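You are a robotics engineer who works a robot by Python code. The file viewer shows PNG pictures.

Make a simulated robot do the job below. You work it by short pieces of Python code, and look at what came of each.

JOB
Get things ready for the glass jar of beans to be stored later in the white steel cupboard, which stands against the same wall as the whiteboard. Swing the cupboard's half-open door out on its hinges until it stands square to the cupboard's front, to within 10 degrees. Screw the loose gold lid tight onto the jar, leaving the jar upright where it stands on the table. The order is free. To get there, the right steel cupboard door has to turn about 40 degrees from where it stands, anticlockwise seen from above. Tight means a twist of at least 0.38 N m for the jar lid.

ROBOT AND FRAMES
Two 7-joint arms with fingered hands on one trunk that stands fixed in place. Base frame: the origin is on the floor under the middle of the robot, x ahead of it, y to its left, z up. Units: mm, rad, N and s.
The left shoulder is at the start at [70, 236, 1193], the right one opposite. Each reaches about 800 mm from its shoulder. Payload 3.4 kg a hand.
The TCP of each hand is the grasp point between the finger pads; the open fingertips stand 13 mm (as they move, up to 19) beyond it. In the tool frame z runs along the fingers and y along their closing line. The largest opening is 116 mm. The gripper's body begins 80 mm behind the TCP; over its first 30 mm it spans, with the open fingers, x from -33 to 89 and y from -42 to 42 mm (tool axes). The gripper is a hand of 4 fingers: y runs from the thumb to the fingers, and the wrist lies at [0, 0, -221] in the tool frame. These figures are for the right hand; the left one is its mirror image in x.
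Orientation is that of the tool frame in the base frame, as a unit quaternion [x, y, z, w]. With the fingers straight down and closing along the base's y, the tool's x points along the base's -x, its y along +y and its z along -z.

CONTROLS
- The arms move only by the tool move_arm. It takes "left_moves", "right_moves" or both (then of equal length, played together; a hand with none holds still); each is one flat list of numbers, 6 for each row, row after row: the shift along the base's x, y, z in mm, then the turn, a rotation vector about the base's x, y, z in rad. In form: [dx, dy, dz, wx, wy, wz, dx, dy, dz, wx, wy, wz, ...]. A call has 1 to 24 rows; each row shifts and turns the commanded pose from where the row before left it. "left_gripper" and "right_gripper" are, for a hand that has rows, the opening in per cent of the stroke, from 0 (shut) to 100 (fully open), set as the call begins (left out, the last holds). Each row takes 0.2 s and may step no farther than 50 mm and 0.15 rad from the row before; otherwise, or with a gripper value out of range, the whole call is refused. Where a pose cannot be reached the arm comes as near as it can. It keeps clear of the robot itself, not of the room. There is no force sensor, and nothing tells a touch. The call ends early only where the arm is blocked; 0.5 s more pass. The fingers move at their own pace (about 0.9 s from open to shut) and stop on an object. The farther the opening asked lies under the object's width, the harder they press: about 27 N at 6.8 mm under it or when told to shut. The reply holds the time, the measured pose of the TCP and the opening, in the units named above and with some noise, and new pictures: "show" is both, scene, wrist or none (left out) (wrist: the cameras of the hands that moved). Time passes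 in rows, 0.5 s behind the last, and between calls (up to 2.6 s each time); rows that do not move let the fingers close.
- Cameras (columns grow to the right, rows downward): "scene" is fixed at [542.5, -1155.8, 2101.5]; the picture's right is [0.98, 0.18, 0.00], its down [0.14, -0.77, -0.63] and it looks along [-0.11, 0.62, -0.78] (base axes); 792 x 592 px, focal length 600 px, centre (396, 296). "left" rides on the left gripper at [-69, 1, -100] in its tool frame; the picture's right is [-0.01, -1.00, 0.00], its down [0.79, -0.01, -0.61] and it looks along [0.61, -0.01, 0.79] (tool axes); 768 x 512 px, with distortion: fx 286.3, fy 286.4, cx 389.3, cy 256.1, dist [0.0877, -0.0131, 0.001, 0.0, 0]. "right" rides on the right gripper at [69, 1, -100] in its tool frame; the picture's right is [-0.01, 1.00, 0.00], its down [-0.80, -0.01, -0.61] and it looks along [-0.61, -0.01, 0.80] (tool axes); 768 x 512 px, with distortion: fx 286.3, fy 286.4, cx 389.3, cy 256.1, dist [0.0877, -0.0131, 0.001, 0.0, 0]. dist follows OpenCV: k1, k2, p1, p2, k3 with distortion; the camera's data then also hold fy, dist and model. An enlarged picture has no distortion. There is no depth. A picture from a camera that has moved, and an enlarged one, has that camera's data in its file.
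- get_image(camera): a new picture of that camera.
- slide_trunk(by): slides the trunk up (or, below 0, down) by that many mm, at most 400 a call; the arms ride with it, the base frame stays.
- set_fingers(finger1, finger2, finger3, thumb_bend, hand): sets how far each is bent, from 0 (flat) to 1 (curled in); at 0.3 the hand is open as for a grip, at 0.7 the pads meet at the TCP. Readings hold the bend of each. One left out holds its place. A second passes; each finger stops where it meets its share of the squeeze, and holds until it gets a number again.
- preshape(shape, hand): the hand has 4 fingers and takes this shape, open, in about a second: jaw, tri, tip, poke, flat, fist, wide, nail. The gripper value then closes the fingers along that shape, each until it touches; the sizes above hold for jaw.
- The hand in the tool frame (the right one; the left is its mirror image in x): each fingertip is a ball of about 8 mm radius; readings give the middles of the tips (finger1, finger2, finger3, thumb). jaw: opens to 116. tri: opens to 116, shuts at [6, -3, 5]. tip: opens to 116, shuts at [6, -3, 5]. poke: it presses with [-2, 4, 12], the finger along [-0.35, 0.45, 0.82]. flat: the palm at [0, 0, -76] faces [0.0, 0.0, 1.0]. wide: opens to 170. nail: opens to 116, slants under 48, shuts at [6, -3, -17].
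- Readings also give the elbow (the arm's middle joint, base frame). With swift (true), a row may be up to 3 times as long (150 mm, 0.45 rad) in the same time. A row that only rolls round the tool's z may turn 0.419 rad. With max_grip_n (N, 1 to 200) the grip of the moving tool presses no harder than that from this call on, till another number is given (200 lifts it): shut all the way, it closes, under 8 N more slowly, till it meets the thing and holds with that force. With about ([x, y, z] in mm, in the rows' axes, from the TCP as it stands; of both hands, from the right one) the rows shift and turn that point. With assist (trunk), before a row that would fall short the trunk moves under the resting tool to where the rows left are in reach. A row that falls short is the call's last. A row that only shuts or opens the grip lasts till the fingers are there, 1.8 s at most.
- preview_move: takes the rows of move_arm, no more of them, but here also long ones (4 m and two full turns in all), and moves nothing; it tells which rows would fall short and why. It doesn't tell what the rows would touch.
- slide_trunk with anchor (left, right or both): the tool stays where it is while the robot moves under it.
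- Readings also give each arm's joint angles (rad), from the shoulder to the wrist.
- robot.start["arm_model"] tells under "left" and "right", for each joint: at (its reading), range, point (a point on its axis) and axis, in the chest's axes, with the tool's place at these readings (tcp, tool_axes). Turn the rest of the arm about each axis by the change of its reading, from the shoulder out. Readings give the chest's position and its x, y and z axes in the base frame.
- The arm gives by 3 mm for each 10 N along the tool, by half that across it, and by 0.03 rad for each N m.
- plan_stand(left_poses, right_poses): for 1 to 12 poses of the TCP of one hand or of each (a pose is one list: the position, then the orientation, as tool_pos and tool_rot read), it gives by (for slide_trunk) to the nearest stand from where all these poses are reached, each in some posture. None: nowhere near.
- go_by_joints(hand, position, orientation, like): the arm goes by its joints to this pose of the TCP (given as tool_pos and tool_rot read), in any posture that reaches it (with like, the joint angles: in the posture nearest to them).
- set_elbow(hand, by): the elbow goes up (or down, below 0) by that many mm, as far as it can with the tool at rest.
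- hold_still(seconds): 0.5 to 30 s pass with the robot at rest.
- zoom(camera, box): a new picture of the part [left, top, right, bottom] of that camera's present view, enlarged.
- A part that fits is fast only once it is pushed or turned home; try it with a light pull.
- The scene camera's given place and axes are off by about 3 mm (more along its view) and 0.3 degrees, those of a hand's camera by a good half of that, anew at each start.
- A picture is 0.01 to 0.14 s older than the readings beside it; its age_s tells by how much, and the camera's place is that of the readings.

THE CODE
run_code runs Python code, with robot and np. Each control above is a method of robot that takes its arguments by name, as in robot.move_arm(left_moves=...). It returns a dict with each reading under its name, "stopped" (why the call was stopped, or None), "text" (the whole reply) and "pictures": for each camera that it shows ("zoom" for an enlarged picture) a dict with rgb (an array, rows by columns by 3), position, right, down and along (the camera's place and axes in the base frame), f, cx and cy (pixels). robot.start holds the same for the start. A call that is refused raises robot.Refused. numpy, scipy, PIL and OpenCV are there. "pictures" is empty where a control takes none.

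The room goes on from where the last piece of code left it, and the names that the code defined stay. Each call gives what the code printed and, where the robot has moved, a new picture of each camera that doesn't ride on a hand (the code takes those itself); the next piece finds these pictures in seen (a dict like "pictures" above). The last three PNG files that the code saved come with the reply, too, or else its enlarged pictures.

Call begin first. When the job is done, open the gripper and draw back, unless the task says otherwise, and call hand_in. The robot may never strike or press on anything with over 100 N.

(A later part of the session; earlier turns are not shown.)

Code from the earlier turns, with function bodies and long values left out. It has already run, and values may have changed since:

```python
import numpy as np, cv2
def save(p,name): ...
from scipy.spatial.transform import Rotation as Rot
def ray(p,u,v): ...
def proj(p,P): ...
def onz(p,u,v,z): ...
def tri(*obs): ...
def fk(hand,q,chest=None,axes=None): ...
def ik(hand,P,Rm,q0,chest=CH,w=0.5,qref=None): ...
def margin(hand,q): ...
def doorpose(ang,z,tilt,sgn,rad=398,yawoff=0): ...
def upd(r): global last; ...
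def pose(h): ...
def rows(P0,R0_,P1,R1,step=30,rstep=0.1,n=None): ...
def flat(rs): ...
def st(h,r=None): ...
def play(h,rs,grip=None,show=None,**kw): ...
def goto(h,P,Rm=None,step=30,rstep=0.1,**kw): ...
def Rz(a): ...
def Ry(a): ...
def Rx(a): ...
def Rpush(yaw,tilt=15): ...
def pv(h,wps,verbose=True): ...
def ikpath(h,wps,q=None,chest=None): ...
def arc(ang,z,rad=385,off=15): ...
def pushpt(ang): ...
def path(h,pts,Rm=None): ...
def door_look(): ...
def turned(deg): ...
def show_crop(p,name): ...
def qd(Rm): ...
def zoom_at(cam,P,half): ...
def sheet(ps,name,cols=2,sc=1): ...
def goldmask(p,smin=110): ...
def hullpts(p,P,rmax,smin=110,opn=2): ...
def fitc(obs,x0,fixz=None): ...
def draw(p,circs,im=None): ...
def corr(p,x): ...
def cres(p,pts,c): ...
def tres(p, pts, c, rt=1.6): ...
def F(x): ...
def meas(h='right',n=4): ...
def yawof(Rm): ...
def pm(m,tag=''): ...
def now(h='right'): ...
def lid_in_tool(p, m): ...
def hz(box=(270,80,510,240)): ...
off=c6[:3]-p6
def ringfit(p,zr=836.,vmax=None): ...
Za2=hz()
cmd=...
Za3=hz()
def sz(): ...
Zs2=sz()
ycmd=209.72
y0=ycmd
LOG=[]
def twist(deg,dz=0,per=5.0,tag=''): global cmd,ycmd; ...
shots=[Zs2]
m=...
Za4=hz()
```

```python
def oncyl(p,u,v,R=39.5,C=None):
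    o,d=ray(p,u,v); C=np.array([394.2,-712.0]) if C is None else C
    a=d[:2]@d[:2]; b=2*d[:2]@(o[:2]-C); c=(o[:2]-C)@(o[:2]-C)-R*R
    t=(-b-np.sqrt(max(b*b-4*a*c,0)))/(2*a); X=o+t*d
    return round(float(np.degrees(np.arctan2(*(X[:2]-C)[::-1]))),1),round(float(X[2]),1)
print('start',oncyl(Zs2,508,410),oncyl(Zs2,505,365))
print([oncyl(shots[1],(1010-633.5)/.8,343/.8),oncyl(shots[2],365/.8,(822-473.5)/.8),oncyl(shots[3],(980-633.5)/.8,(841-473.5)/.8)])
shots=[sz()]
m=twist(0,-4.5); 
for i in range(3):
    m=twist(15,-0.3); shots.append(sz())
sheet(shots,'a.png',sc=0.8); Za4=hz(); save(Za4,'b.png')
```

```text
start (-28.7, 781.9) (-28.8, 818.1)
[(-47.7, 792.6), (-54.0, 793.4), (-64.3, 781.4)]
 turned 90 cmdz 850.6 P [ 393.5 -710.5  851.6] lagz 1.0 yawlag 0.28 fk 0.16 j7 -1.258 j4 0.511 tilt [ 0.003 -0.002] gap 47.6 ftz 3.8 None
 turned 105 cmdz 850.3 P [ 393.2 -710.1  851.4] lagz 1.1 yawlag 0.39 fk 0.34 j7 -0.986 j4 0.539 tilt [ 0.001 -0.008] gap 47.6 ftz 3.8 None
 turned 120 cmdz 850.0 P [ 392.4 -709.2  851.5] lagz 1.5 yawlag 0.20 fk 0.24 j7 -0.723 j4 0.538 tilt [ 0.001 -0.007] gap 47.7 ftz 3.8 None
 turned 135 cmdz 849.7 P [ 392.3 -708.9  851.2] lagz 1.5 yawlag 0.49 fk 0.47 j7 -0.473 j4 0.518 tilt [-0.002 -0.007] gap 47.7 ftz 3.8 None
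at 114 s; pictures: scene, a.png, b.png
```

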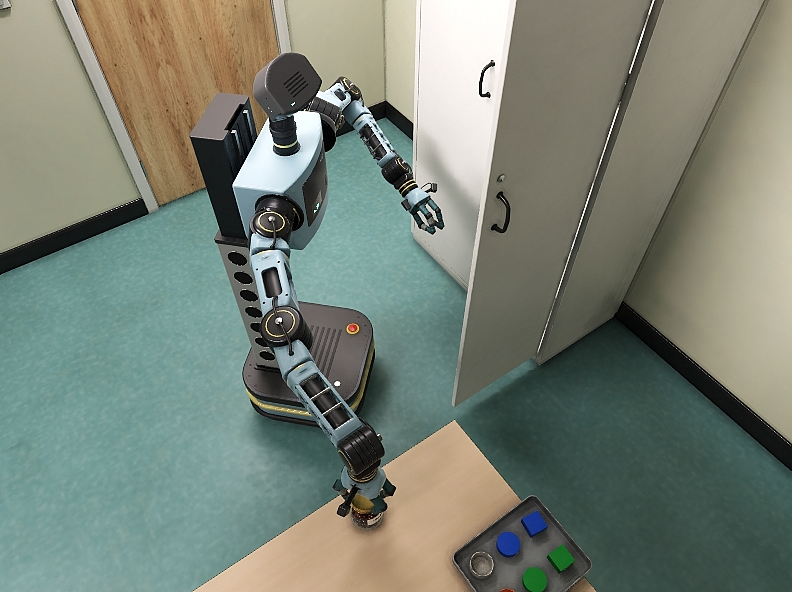

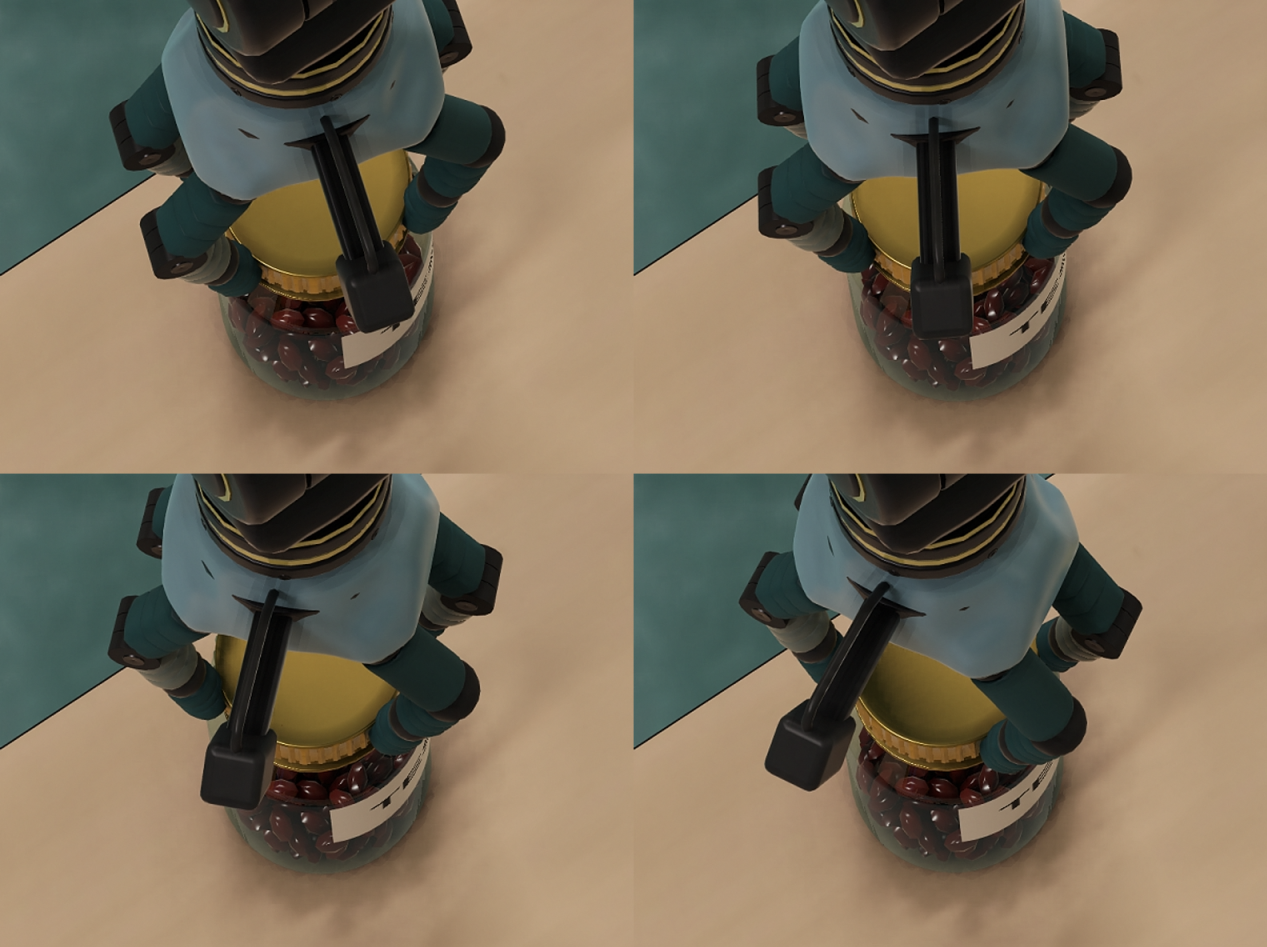

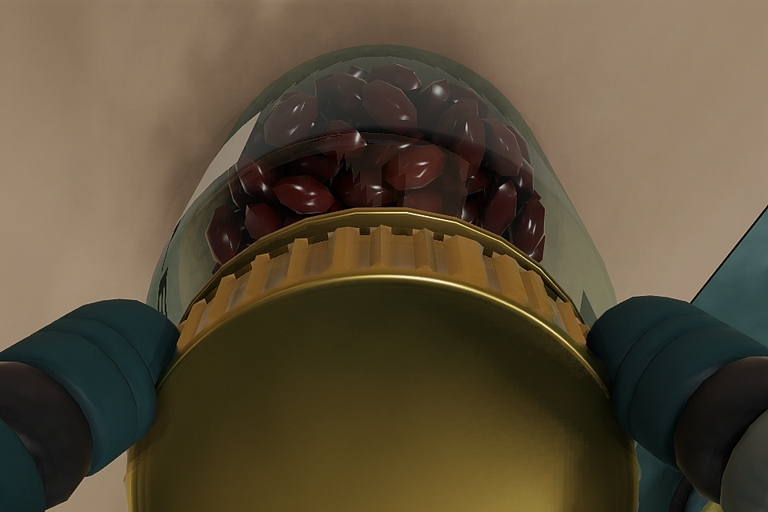

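```python
def sz2(): return robot.zoom(camera='scene',box=[334,482,398,530])['pictures']['zoom']
shots=[sz2()]; hs=[hz()]
m=twist(0,-3); 
for i in range(3):
    m=twist(20,-0.25); shots.append(sz2()); hs.append(hz())
sheet(shots,'a.png'); sheet(hs,'b.png')
```

```text
turned 135 cmdz 846.7 P [ 392.3 -708.9  851.1] lagz 4.4 yawlag 0.49 fk 0.48 j7 -0.482 j4 0.501 tilt [-0.002 -0.007] gap 47.7 ftz 3.8 None
 turned 155 cmdz 846.5 P [ 392.4 -708.6  850.7] lagz 4.2 yawlag 0.56 fk 0.32 j7 -0.131 j4 0.501 tilt [-0.003 -0.008] gap 48.0 ftz 3.8 None
 turned 175 cmdz 846.2 P [ 392.  -708.6  850.5] lagz 4.3 yawlag 0.45 fk 0.38 j7 0.218 j4 0.503 tilt [-0.005 -0.006] gap 48.0 ftz 3.8 None
 turned 195 cmdz 846.0 P [ 392.  -708.4  850.3] lagz 4.3 yawlag 0.45 fk 0.38 j7 0.567 j4 0.504 tilt [-0.001 -0.004] gap 48.0 ftz 3.8 None
at 120 s; pictures: scene, a.png, b.png
```

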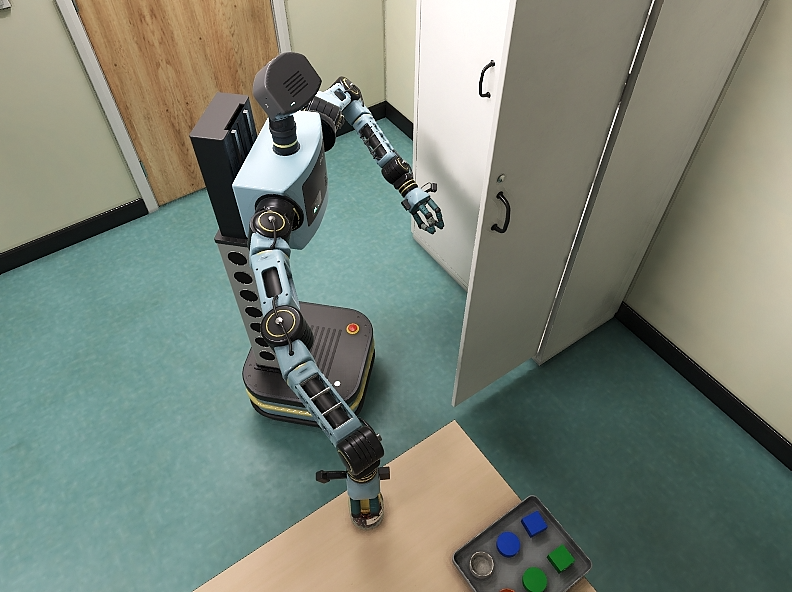

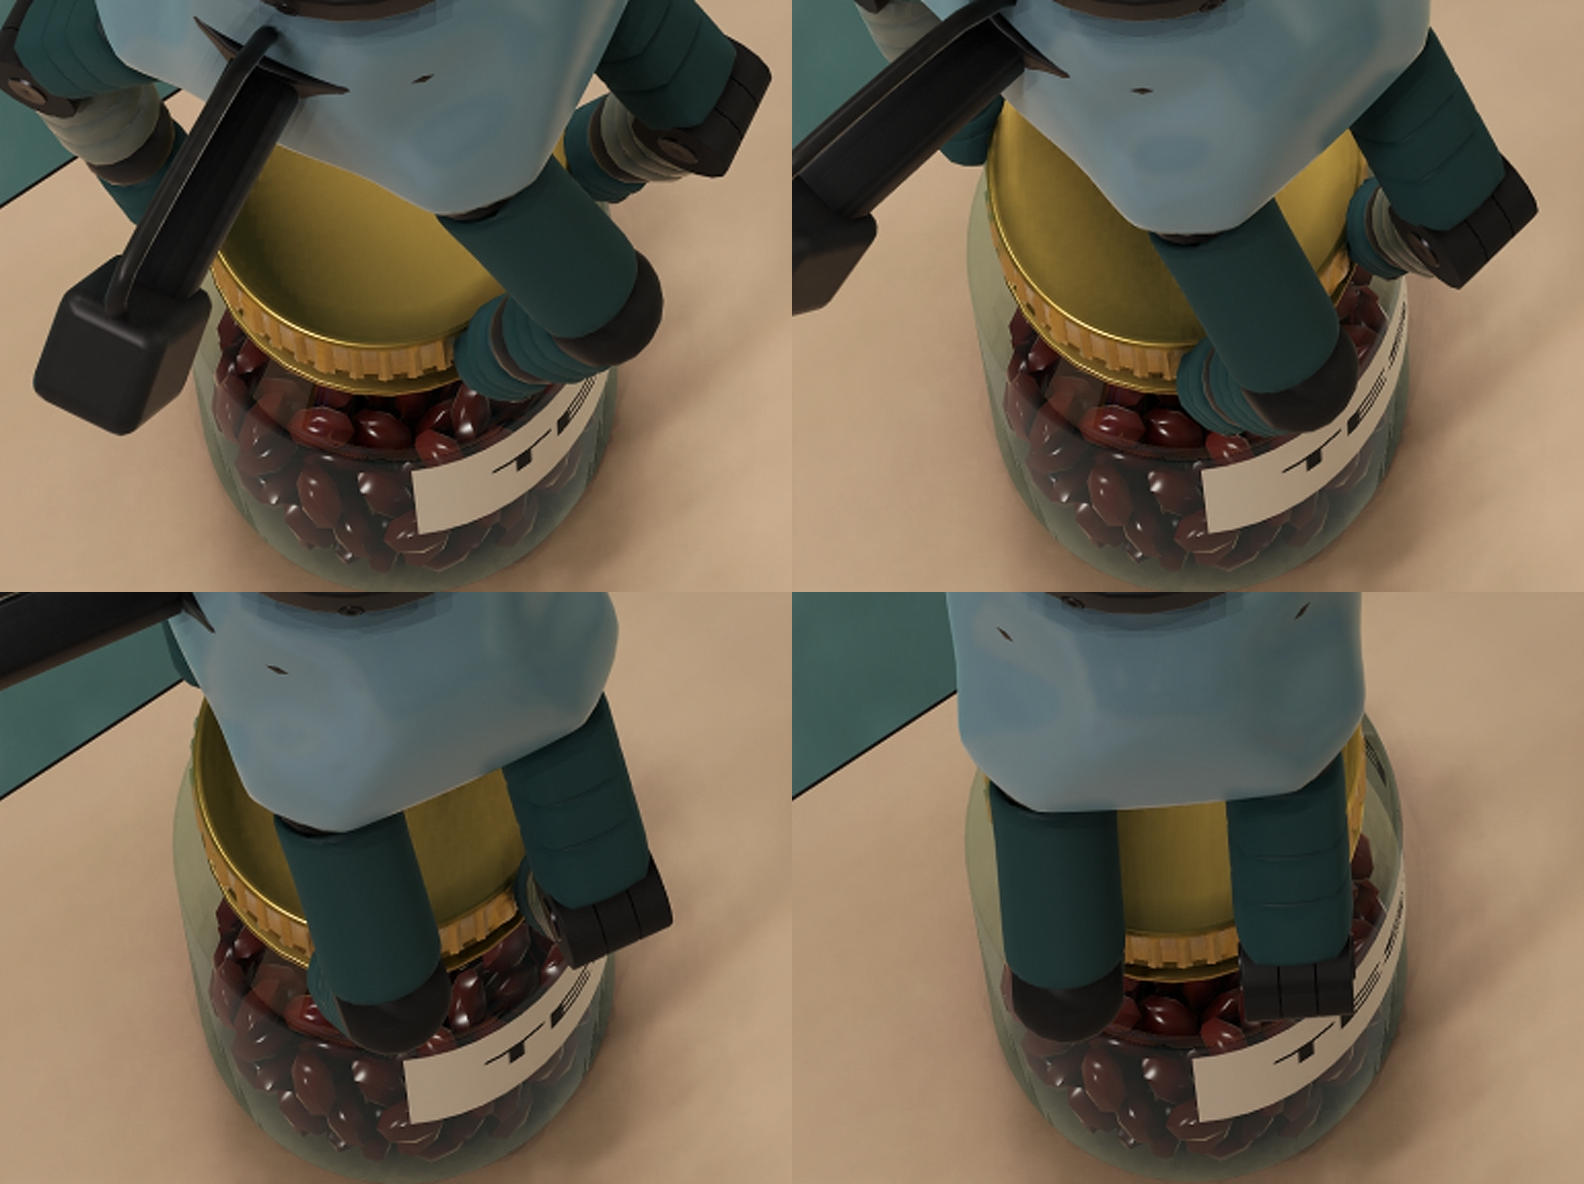

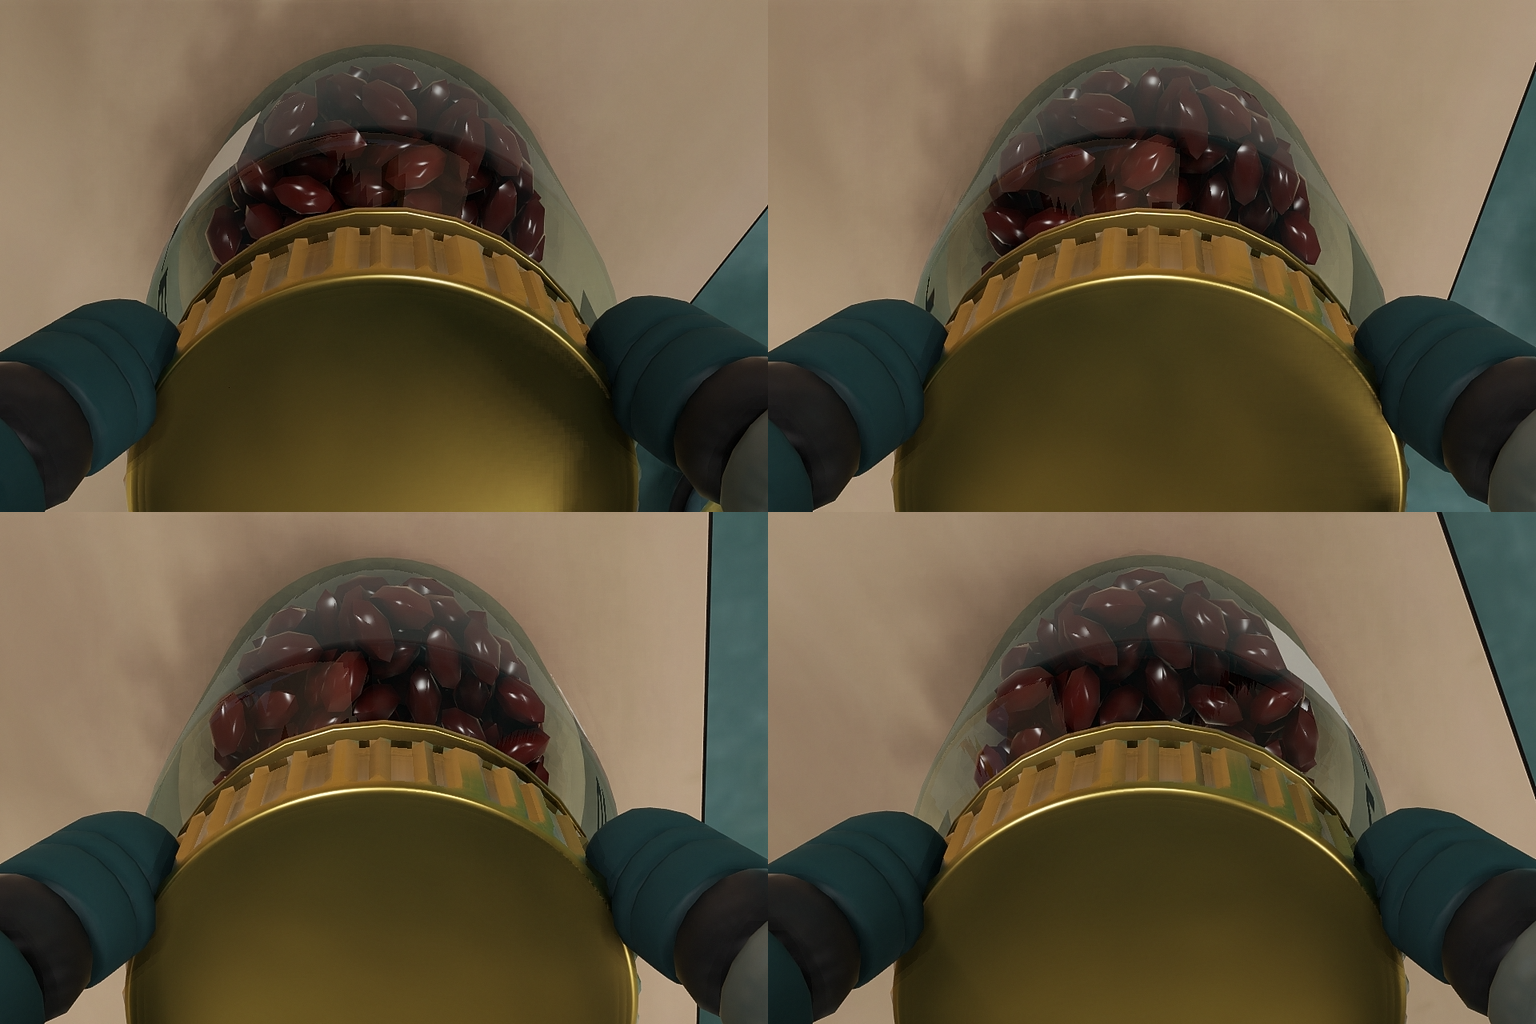

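```python
shots=[]; hs=[]
m=twist(0,-1.8)
for i in range(6):
    m=twist(21,-0.2); shots.append(sz2()); hs.append(hz())
    if (yawof(m['Rf'])-ycmd+180)%360-180>1.0: break
sheet(shots,'a.png',cols=3,sc=0.7); sheet(hs,'b.png',cols=3,sc=0.7)
```

```text
turned 195 cmdz 844.2 P [ 391.9 -709.   850.1] lagz 5.9 yawlag 0.34 fk 0.22 j7 0.572 j4 0.511 tilt [-0.001 -0.004] gap 48.0 ftz 3.8 None
 turned 216 cmdz 844.0 P [ 391.9 -708.9  849.9] lagz 5.9 yawlag 0.21 fk 0.38 j7 0.923 j4 0.480 tilt [-0.004  0.002] gap 48.0 ftz 3.8 None
 turned 237 cmdz 843.8 P [ 392.1 -708.7  849.6] lagz 5.8 yawlag 0.46 fk 0.39 j7 1.290 j4 0.487 tilt [-0.002 -0.001] gap 48.0 ftz 3.8 None
 turned 258 cmdz 843.6 P [ 391.6 -709.2  849.4] lagz 5.8 yawlag 0.48 fk 0.39 j7 1.676 j4 0.527 tilt [ 0.    -0.004] gap 48.0 ftz 3.8 None
 turned 279 cmdz 843.4 P [ 393.1 -708.9  849.1] lagz 5.8 yawlag 0.47 fk 0.49 j7 2.028 j4 0.499 tilt [ 0.001 -0.003] gap 48.0 ftz 3.8 None
 turned 300 cmdz 843.1 P [ 393.3 -708.7  848.8] lagz 5.6 yawlag 0.44 fk 0.45 j7 2.396 j4 0.501 tilt [-0.001 -0.001] gap 48.0 ftz 3.8 None
 turned 321 cmdz 842.9 P [ 393.1 -708.6  848.6] lagz 5.7 yawlag 0.50 fk 0.41 j7 2.765 j4 0.506 tilt [-0.001 -0.003] gap 48.0 ftz 3.8 None
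at 133 s; pictures: scene, a.png, b.png
```

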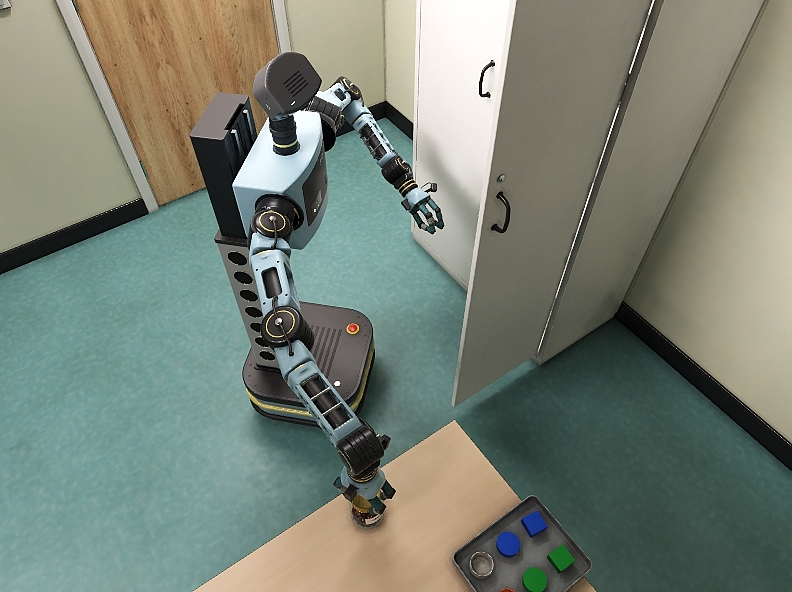

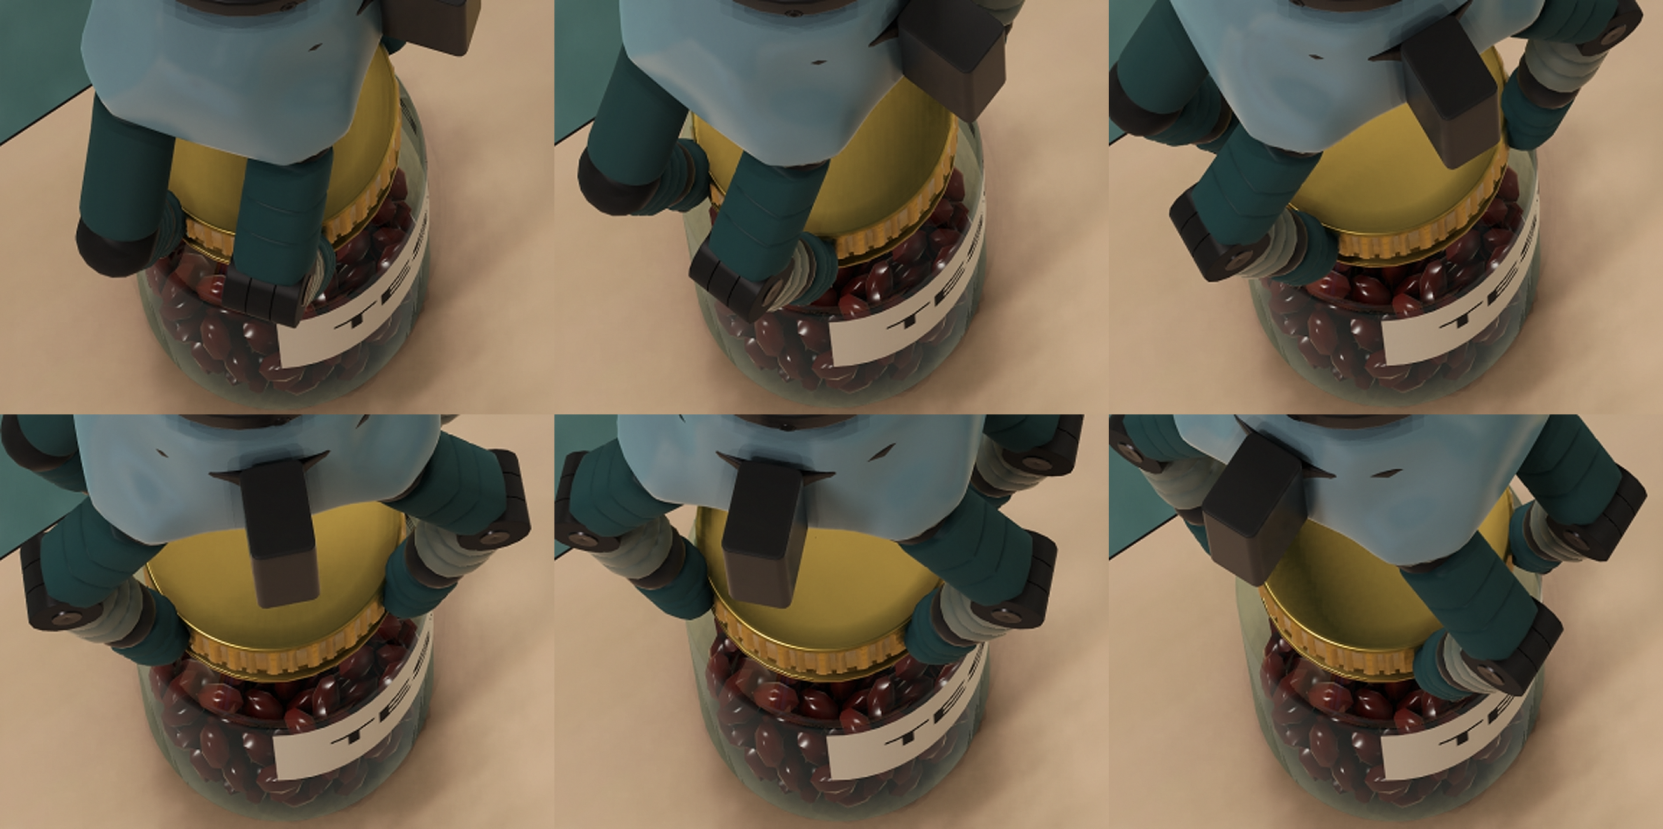

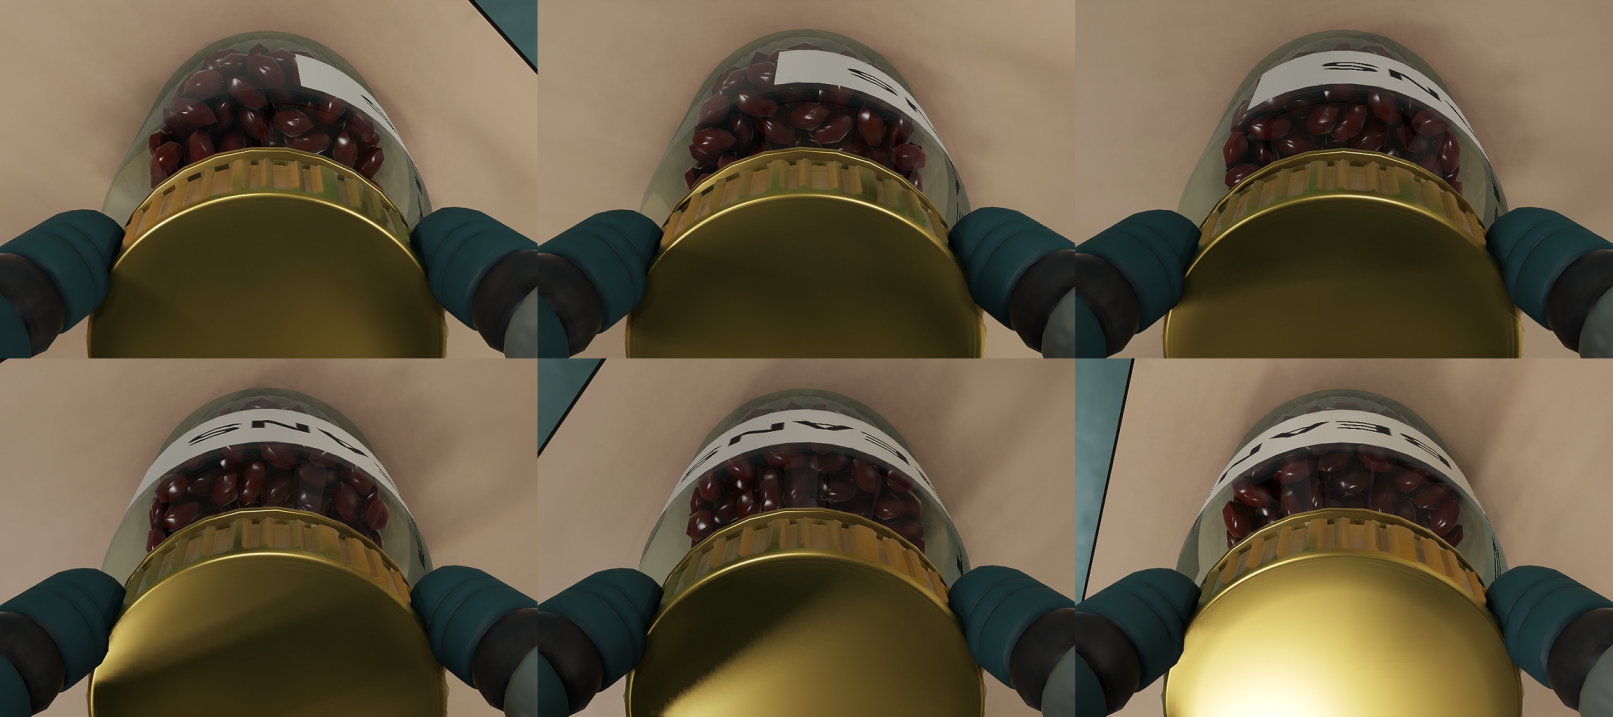

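```python
m=twist(0,848.8-cmd,tag='unload')
play('right',[[0]*6]*2,grip=68); m=twist(0,6,tag='up')
for i in range(2): m=twist(-130,0,per=8,tag='back')
Za5=hz(); Zs5=sz2()
pts=None
sheet([Za5,Zs5],'a.png')
```

```text
unload turned 321 cmdz 848.8 P [ 393.2 -710.2  849. ] lagz 0.2 yawlag 0.34 fk 0.25 j7 2.761 j4 0.496 tilt [-0.003  0.001] gap 47.6 ftz 3.8 None
up turned 321 cmdz 854.8 P [ 392.1 -711.4  854.9] lagz 0.1 yawlag 0.34 fk 0.29 j7 2.765 j4 0.504 tilt [-0.003  0.001] gap 77.7 ftz 4.6 None
back turned 191 cmdz 854.8 P [ 392.1 -711.1  855.1] lagz 0.3 yawlag 0.17 fk 0.18 j7 0.487 j4 0.476 tilt [-0.007  0.005] gap 77.7 ftz 4.6 None
back turned 61 cmdz 854.8 P [ 393.2 -710.4  855.3] lagz 0.5 yawlag 0.32 fk 0.30 j7 -1.756 j4 0.534 tilt [-0.003 -0.003] gap 77.7 ftz 4.6 None
at 146 s; pictures: scene, a.png
```

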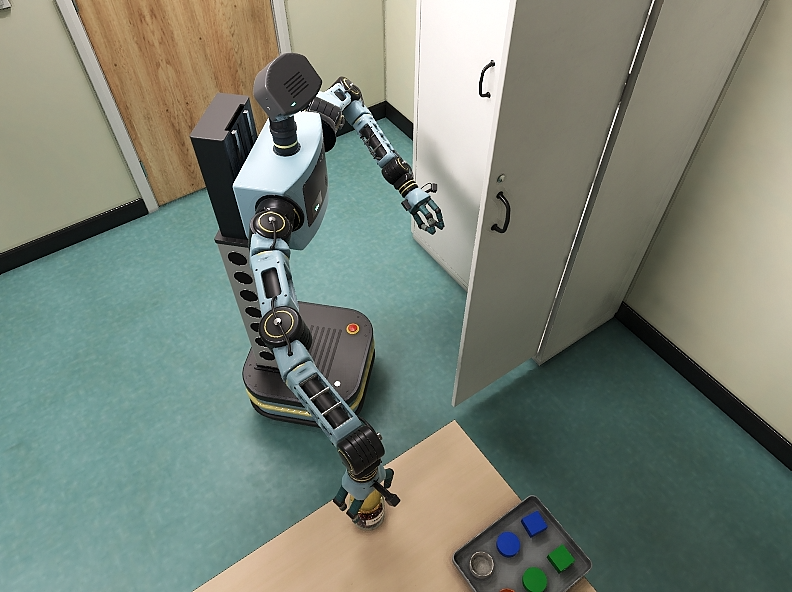

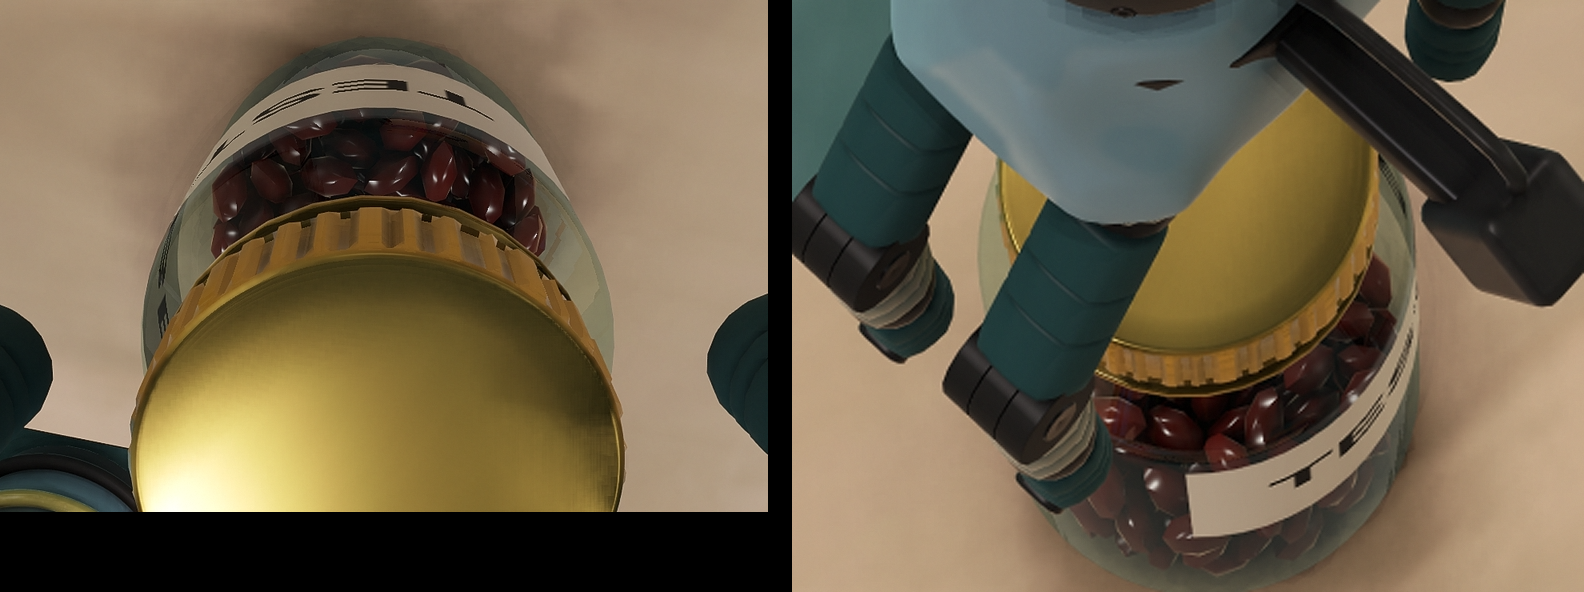

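```python
m=twist(0,849-cmd,tag='down')
play('right',[[0]*6]*5,grip=0,max_grip_n=8); play('right',[[0]*6]*3,grip=0,max_grip_n=200)
m=twist(0,0,tag='grip')
m=twist(0,-8,tag='press')
shots=[sz2()]; hs=[hz()]
for i in range(11):
    m=twist(10,-0.1,per=3.4); shots.append(sz2()); hs.append(hz())
    if (yawof(m['Rf'])-ycmd+180)%360-180>0.8: break
sheet(shots[:1]+shots[-3:],'a.png',sc=0.8); sheet(hs[:1]+hs[-3:],'b.png',sc=0.8)
```

```text
down turned 61 cmdz 849.0 P [ 392.9 -711.3  848.3] lagz -0.7 yawlag 0.18 fk 0.19 j7 -1.759 j4 0.522 tilt [-0.003 -0.003] gap 77.7 ftz 4.6 None
grip turned 61 cmdz 849.0 P [ 392.4 -710.8  847.9] lagz -1.1 yawlag 0.18 fk 0.20 j7 -1.751 j4 0.541 tilt [-0.004 -0.005] gap 48.1 ftz 3.9 None
press turned 61 cmdz 841.0 P [ 393.4 -708.8  848.9] lagz 7.9 yawlag 0.18 fk 0.19 j7 -1.756 j4 0.525 tilt [-0.002 -0.008] gap 48.0 ftz 4.0 None
 turned 71 cmdz 840.9 P [ 393.1 -708.6  848.7] lagz 7.8 yawlag 0.42 fk 0.54 j7 -1.590 j4 0.520 tilt [-0.    -0.006] gap 48.0 ftz 4.0 None
 turned 81 cmdz 840.8 P [ 393.  -708.5  848.6] lagz 7.8 yawlag 0.61 fk 0.62 j7 -1.422 j4 0.508 tilt [-0.006 -0.004] gap 48.0 ftz 4.0 None
 turned 91 cmdz 840.7 P [ 393.  -708.4  848.5] lagz 7.8 yawlag 0.61 fk 0.50 j7 -1.237 j4 0.529 tilt [-0.001 -0.006] gap 48.2 ftz 3.9 None
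 turned 101 cmdz 840.6 P [ 392.4 -709.5  847.2] lagz 6.6 yawlag 0.66 fk 0.62 j7 -1.072 j4 0.511 tilt [-0.005 -0.004] gap 48.2 ftz 4.0 None
 turned 111 cmdz 840.5 P [ 392.2 -709.6  847.2] lagz 6.7 yawlag 0.69 fk 0.68 j7 -0.901 j4 0.508 tilt [-0.005 -0.006] gap 48.2 ftz 4.0 None
 turned 121 cmdz 840.4 P [ 393.1 -709.1  846.7] lagz 6.3 yawlag 0.79 fk 0.84 j7 -0.724 j4 0.515 tilt [-0.003 -0.003] gap 48.2 ftz 4.0 None
at 163 s; pictures: scene, a.png, b.png
```

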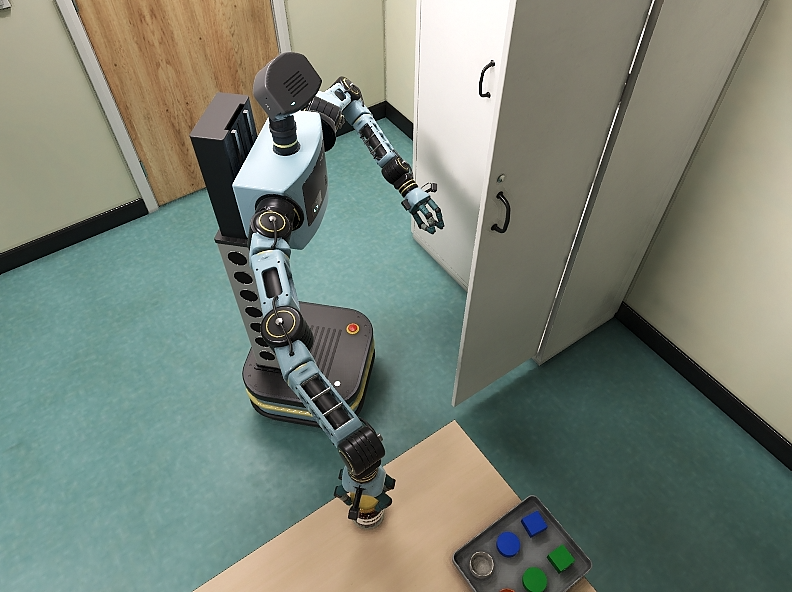

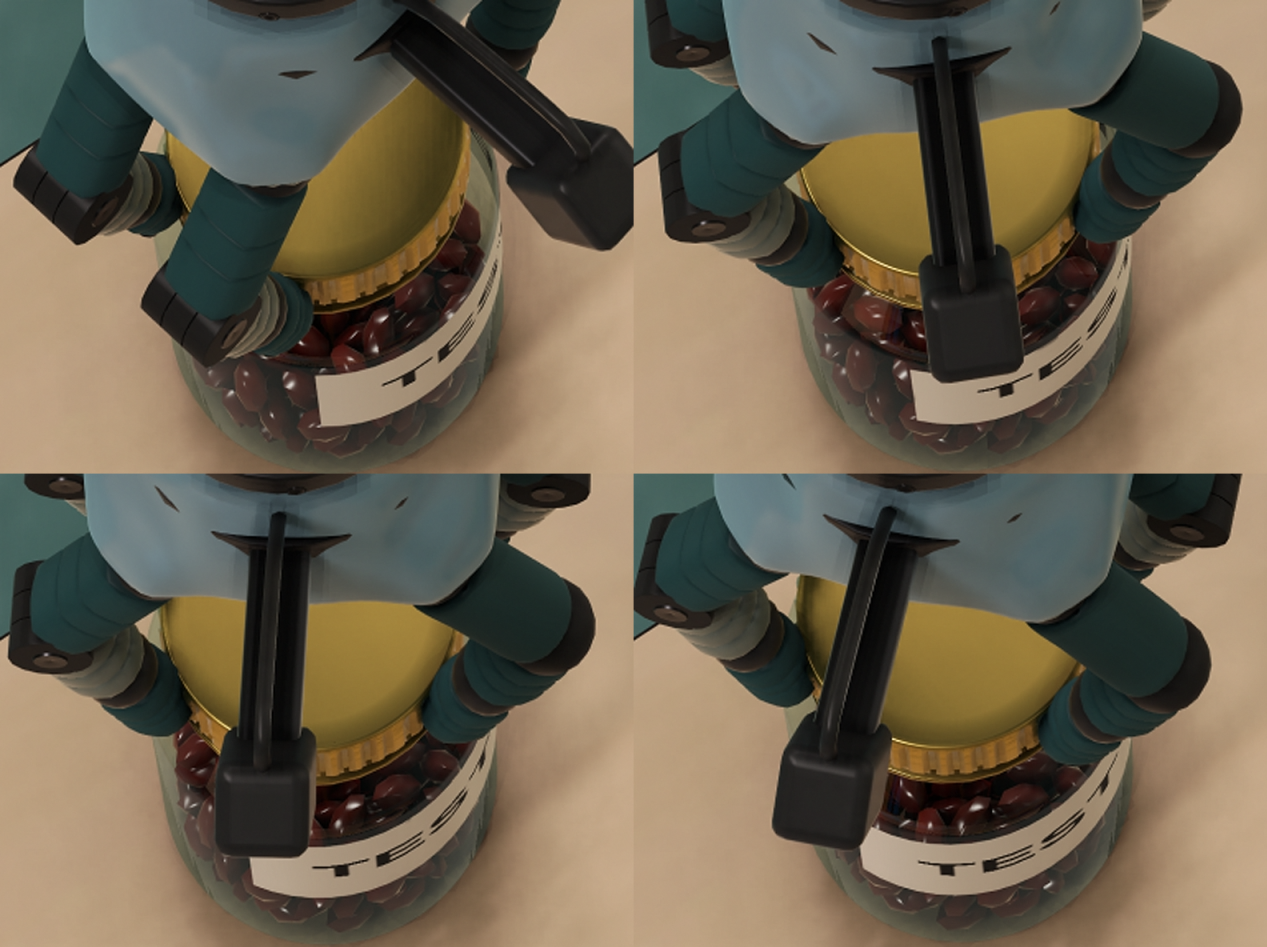

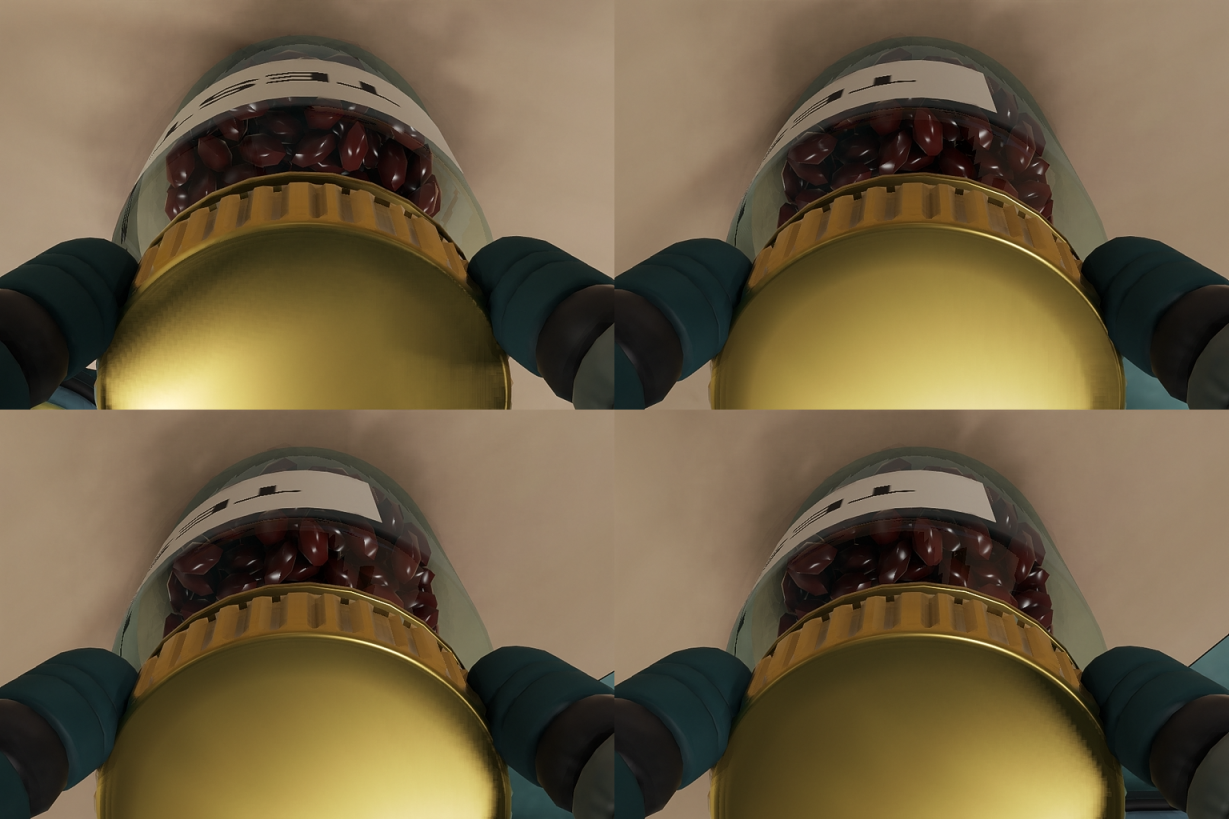

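```python
def label_ang(p,m=None):
    # angle of the label's edge round the tool axis, in the hand picture (tool frame), by unwrapping the jar's side
    m=m or now(); Rm=Rot.from_matrix(np.stack([p['right'],p['down'],p['along']],1)).as_matrix()
    g=cv2.cvtColor(np.asarray(p['rgb']).astype(np.uint8),cv2.COLOR_RGB2GRAY).astype(np.float32)
    row=g[100:112].mean(0); row=cv2.GaussianBlur(row[None],(5,1),0)[0]; d=np.diff(row)
    u=250+int(np.argmin(d[250:500])); return u
def knurl(p,ref):
    a=cv2.cvtColor(np.asarray(p['rgb']).astype(np.uint8),cv2.COLOR_RGB2GRAY).astype(np.float32); b=cv2.cvtColor(np.asarray(ref['rgb']).astype(np.uint8),cv2.COLOR_RGB2GRAY).astype(np.float32)
    res=cv2.matchTemplate(a[200:320,280:490],b[222:275,310:460],cv2.TM_CCOEFF_NORMED); _,mx,_,loc=cv2.minMaxLoc(res); return loc[0]-30,loc[1]-22,round(mx,2)
print([label_ang(p) for p in hs[3:]],[knurl(p,hs[-1]) for p in hs])
ref=hs[-1]; h2=[ref]
def step(deg,dz,tag=''):
    m=twist(deg,dz,per=2,tag=tag); p=hz(); h2.append(p); print('     label',label_ang(p),'knurl',knurl(p,ref)); return m
m=step(0,-3); m=step(0,-2.5); m=step(4,0); m=step(4,0)
sheet([h2[0]]+h2[-3:],'b.png',sc=0.8); save(sz2(),'a.png')
```

```text
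[470, 465, 464, 464] [(2, 0, 0.58), (2, 0, 0.66), (1, 0, 0.7), (1, 0, 0.79), (0, 0, 0.87), (0, 0, 0.91), (0, 0, 1.0)]
 turned 121 cmdz 837.4 P [ 393.1 -709.   846.6] lagz 9.2 yawlag 0.63 fk 0.84 j7 -0.730 j4 0.504 tilt [-0.003 -0.003] gap 48.2 ftz 4.0 None
     label 464 knurl (-1, 0, 0.94)
 turned 121 cmdz 834.9 P [ 392.4 -707.5  846.2] lagz 11.3 yawlag 0.47 fk 0.66 j7 -0.721 j4 0.517 tilt [-0.001 -0.007] gap 48.2 ftz 4.0 None
     label 466 knurl (-1, 0, 0.91)
 turned 125 cmdz 834.9 P [ 392.2 -707.7  846.2] lagz 11.3 yawlag 0.82 fk 0.78 j7 -0.675 j4 0.476 tilt [-0.003  0.   ] gap 48.2 ftz 3.8 None
     label 458 knurl (0, 1, 0.88)
 turned 129 cmdz 834.9 P [ 391.9 -707.5  846.3] lagz 11.4 yawlag 0.93 fk 1.03 j7 -0.597 j4 0.499 tilt [-0.003 -0.005] gap 48.2 ftz 3.8 None
     label 452 knurl (-1, 1, 0.8)
at 167 s; pictures: scene, b.png, a.png
```

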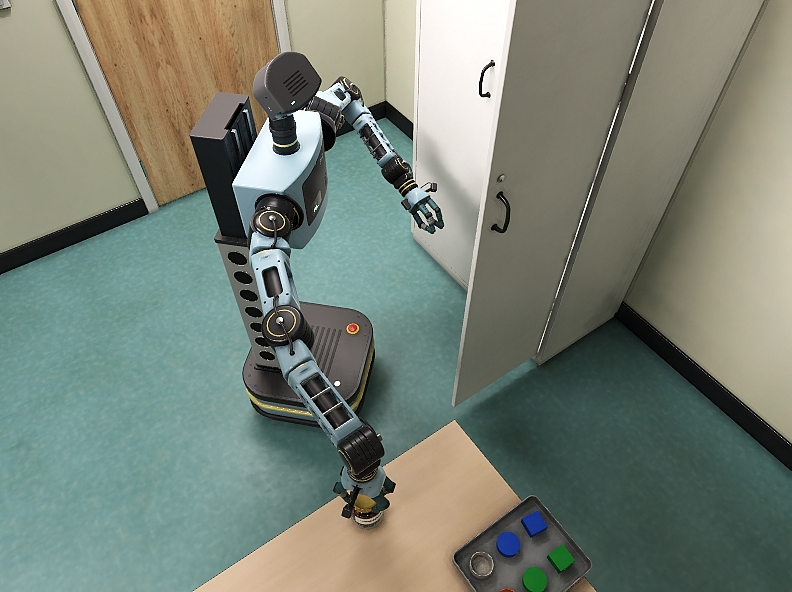

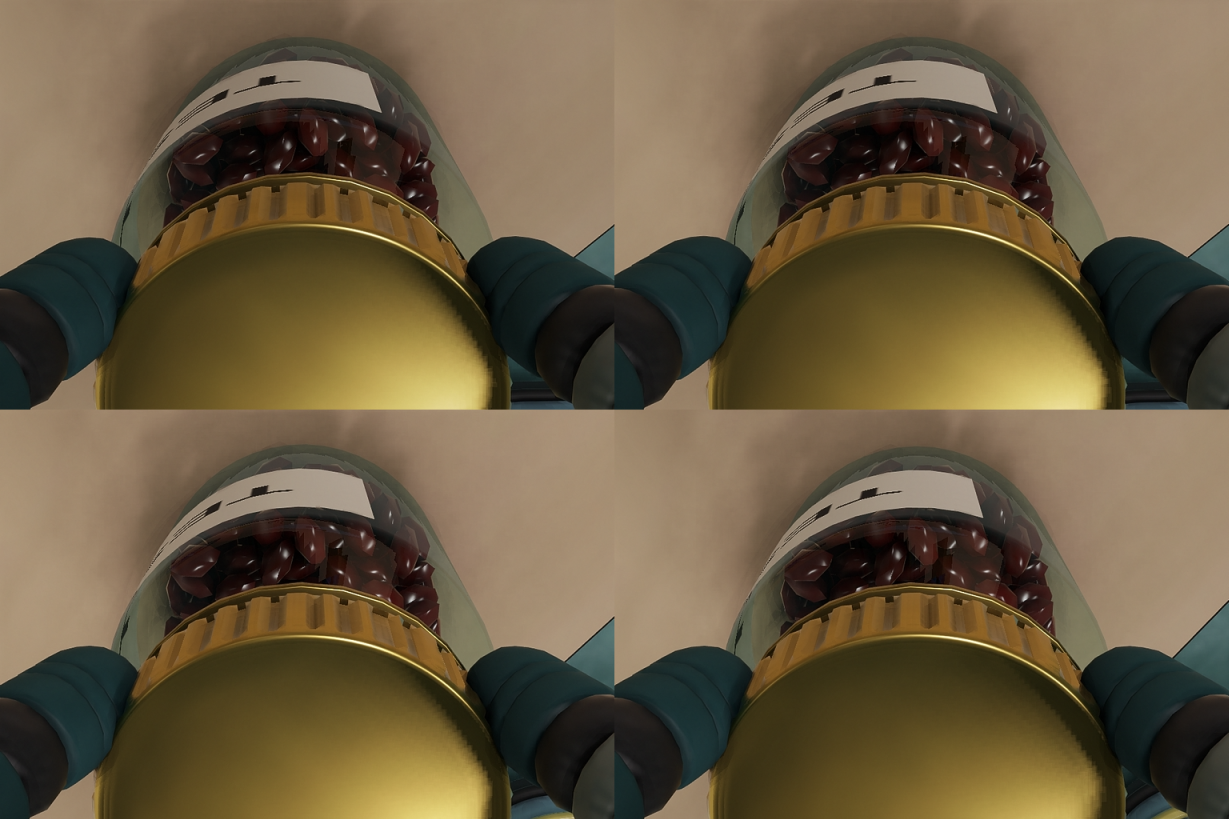

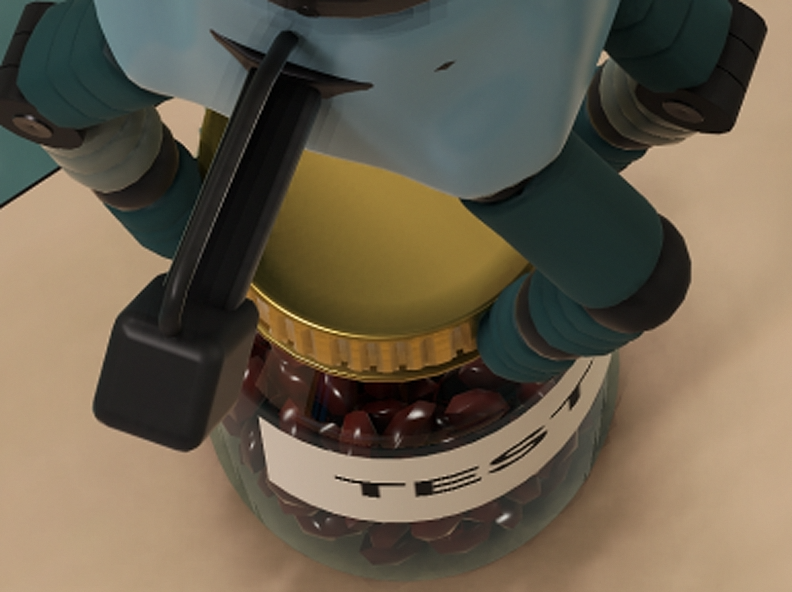

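```python
m=step(0,-2.5); m=step(0,-2.2)
if abs(knurl(h2[-1],ref)[1])<5:
    for i in range(3): m=step(3,0)
sheet([h2[0]]+h2[-3:],'b.png',sc=0.8); save(sz2(),'a.png')
```

```text
turned 129 cmdz 832.4 P [ 391.9 -707.6  846.9] lagz 14.5 yawlag 0.93 fk 0.80 j7 -0.595 j4 0.496 tilt [-0.003 -0.003] gap 48.2 ftz 3.8 None
     label 452 knurl (-1, 1, 0.83)
 turned 129 cmdz 830.2 P [ 391.8 -707.4  846.6] lagz 16.4 yawlag 0.84 fk 0.80 j7 -0.597 j4 0.490 tilt [-0.002 -0.004] gap 48.4 ftz 4.5 None
     label 452 knurl (-1, 1, 0.8)
 turned 132 cmdz 830.2 P [ 391.4 -707.4  846.5] lagz 16.3 yawlag 0.83 fk 0.98 j7 -0.552 j4 0.485 tilt [ 0.001 -0.002] gap 48.4 ftz 3.9 None
     label 448 knurl (-1, 2, 0.76)
 turned 135 cmdz 830.2 P [ 392.1 -706.8  845.7] lagz 15.5 yawlag 1.06 fk 1.07 j7 -0.511 j4 0.466 tilt [-0.    -0.003] gap 48.4 ftz 3.9 None
     label 439 knurl (-1, 2, 0.75)
 turned 138 cmdz 830.2 P [ 391.7 -706.6  845.7] lagz 15.5 yawlag 1.03 fk 0.95 j7 -0.445 j4 0.492 tilt [-0.    -0.003] gap 48.4 ftz 3.9 None
     label 435 knurl (-1, 2, 0.76)
at 171 s; pictures: scene, b.png, a.png
```

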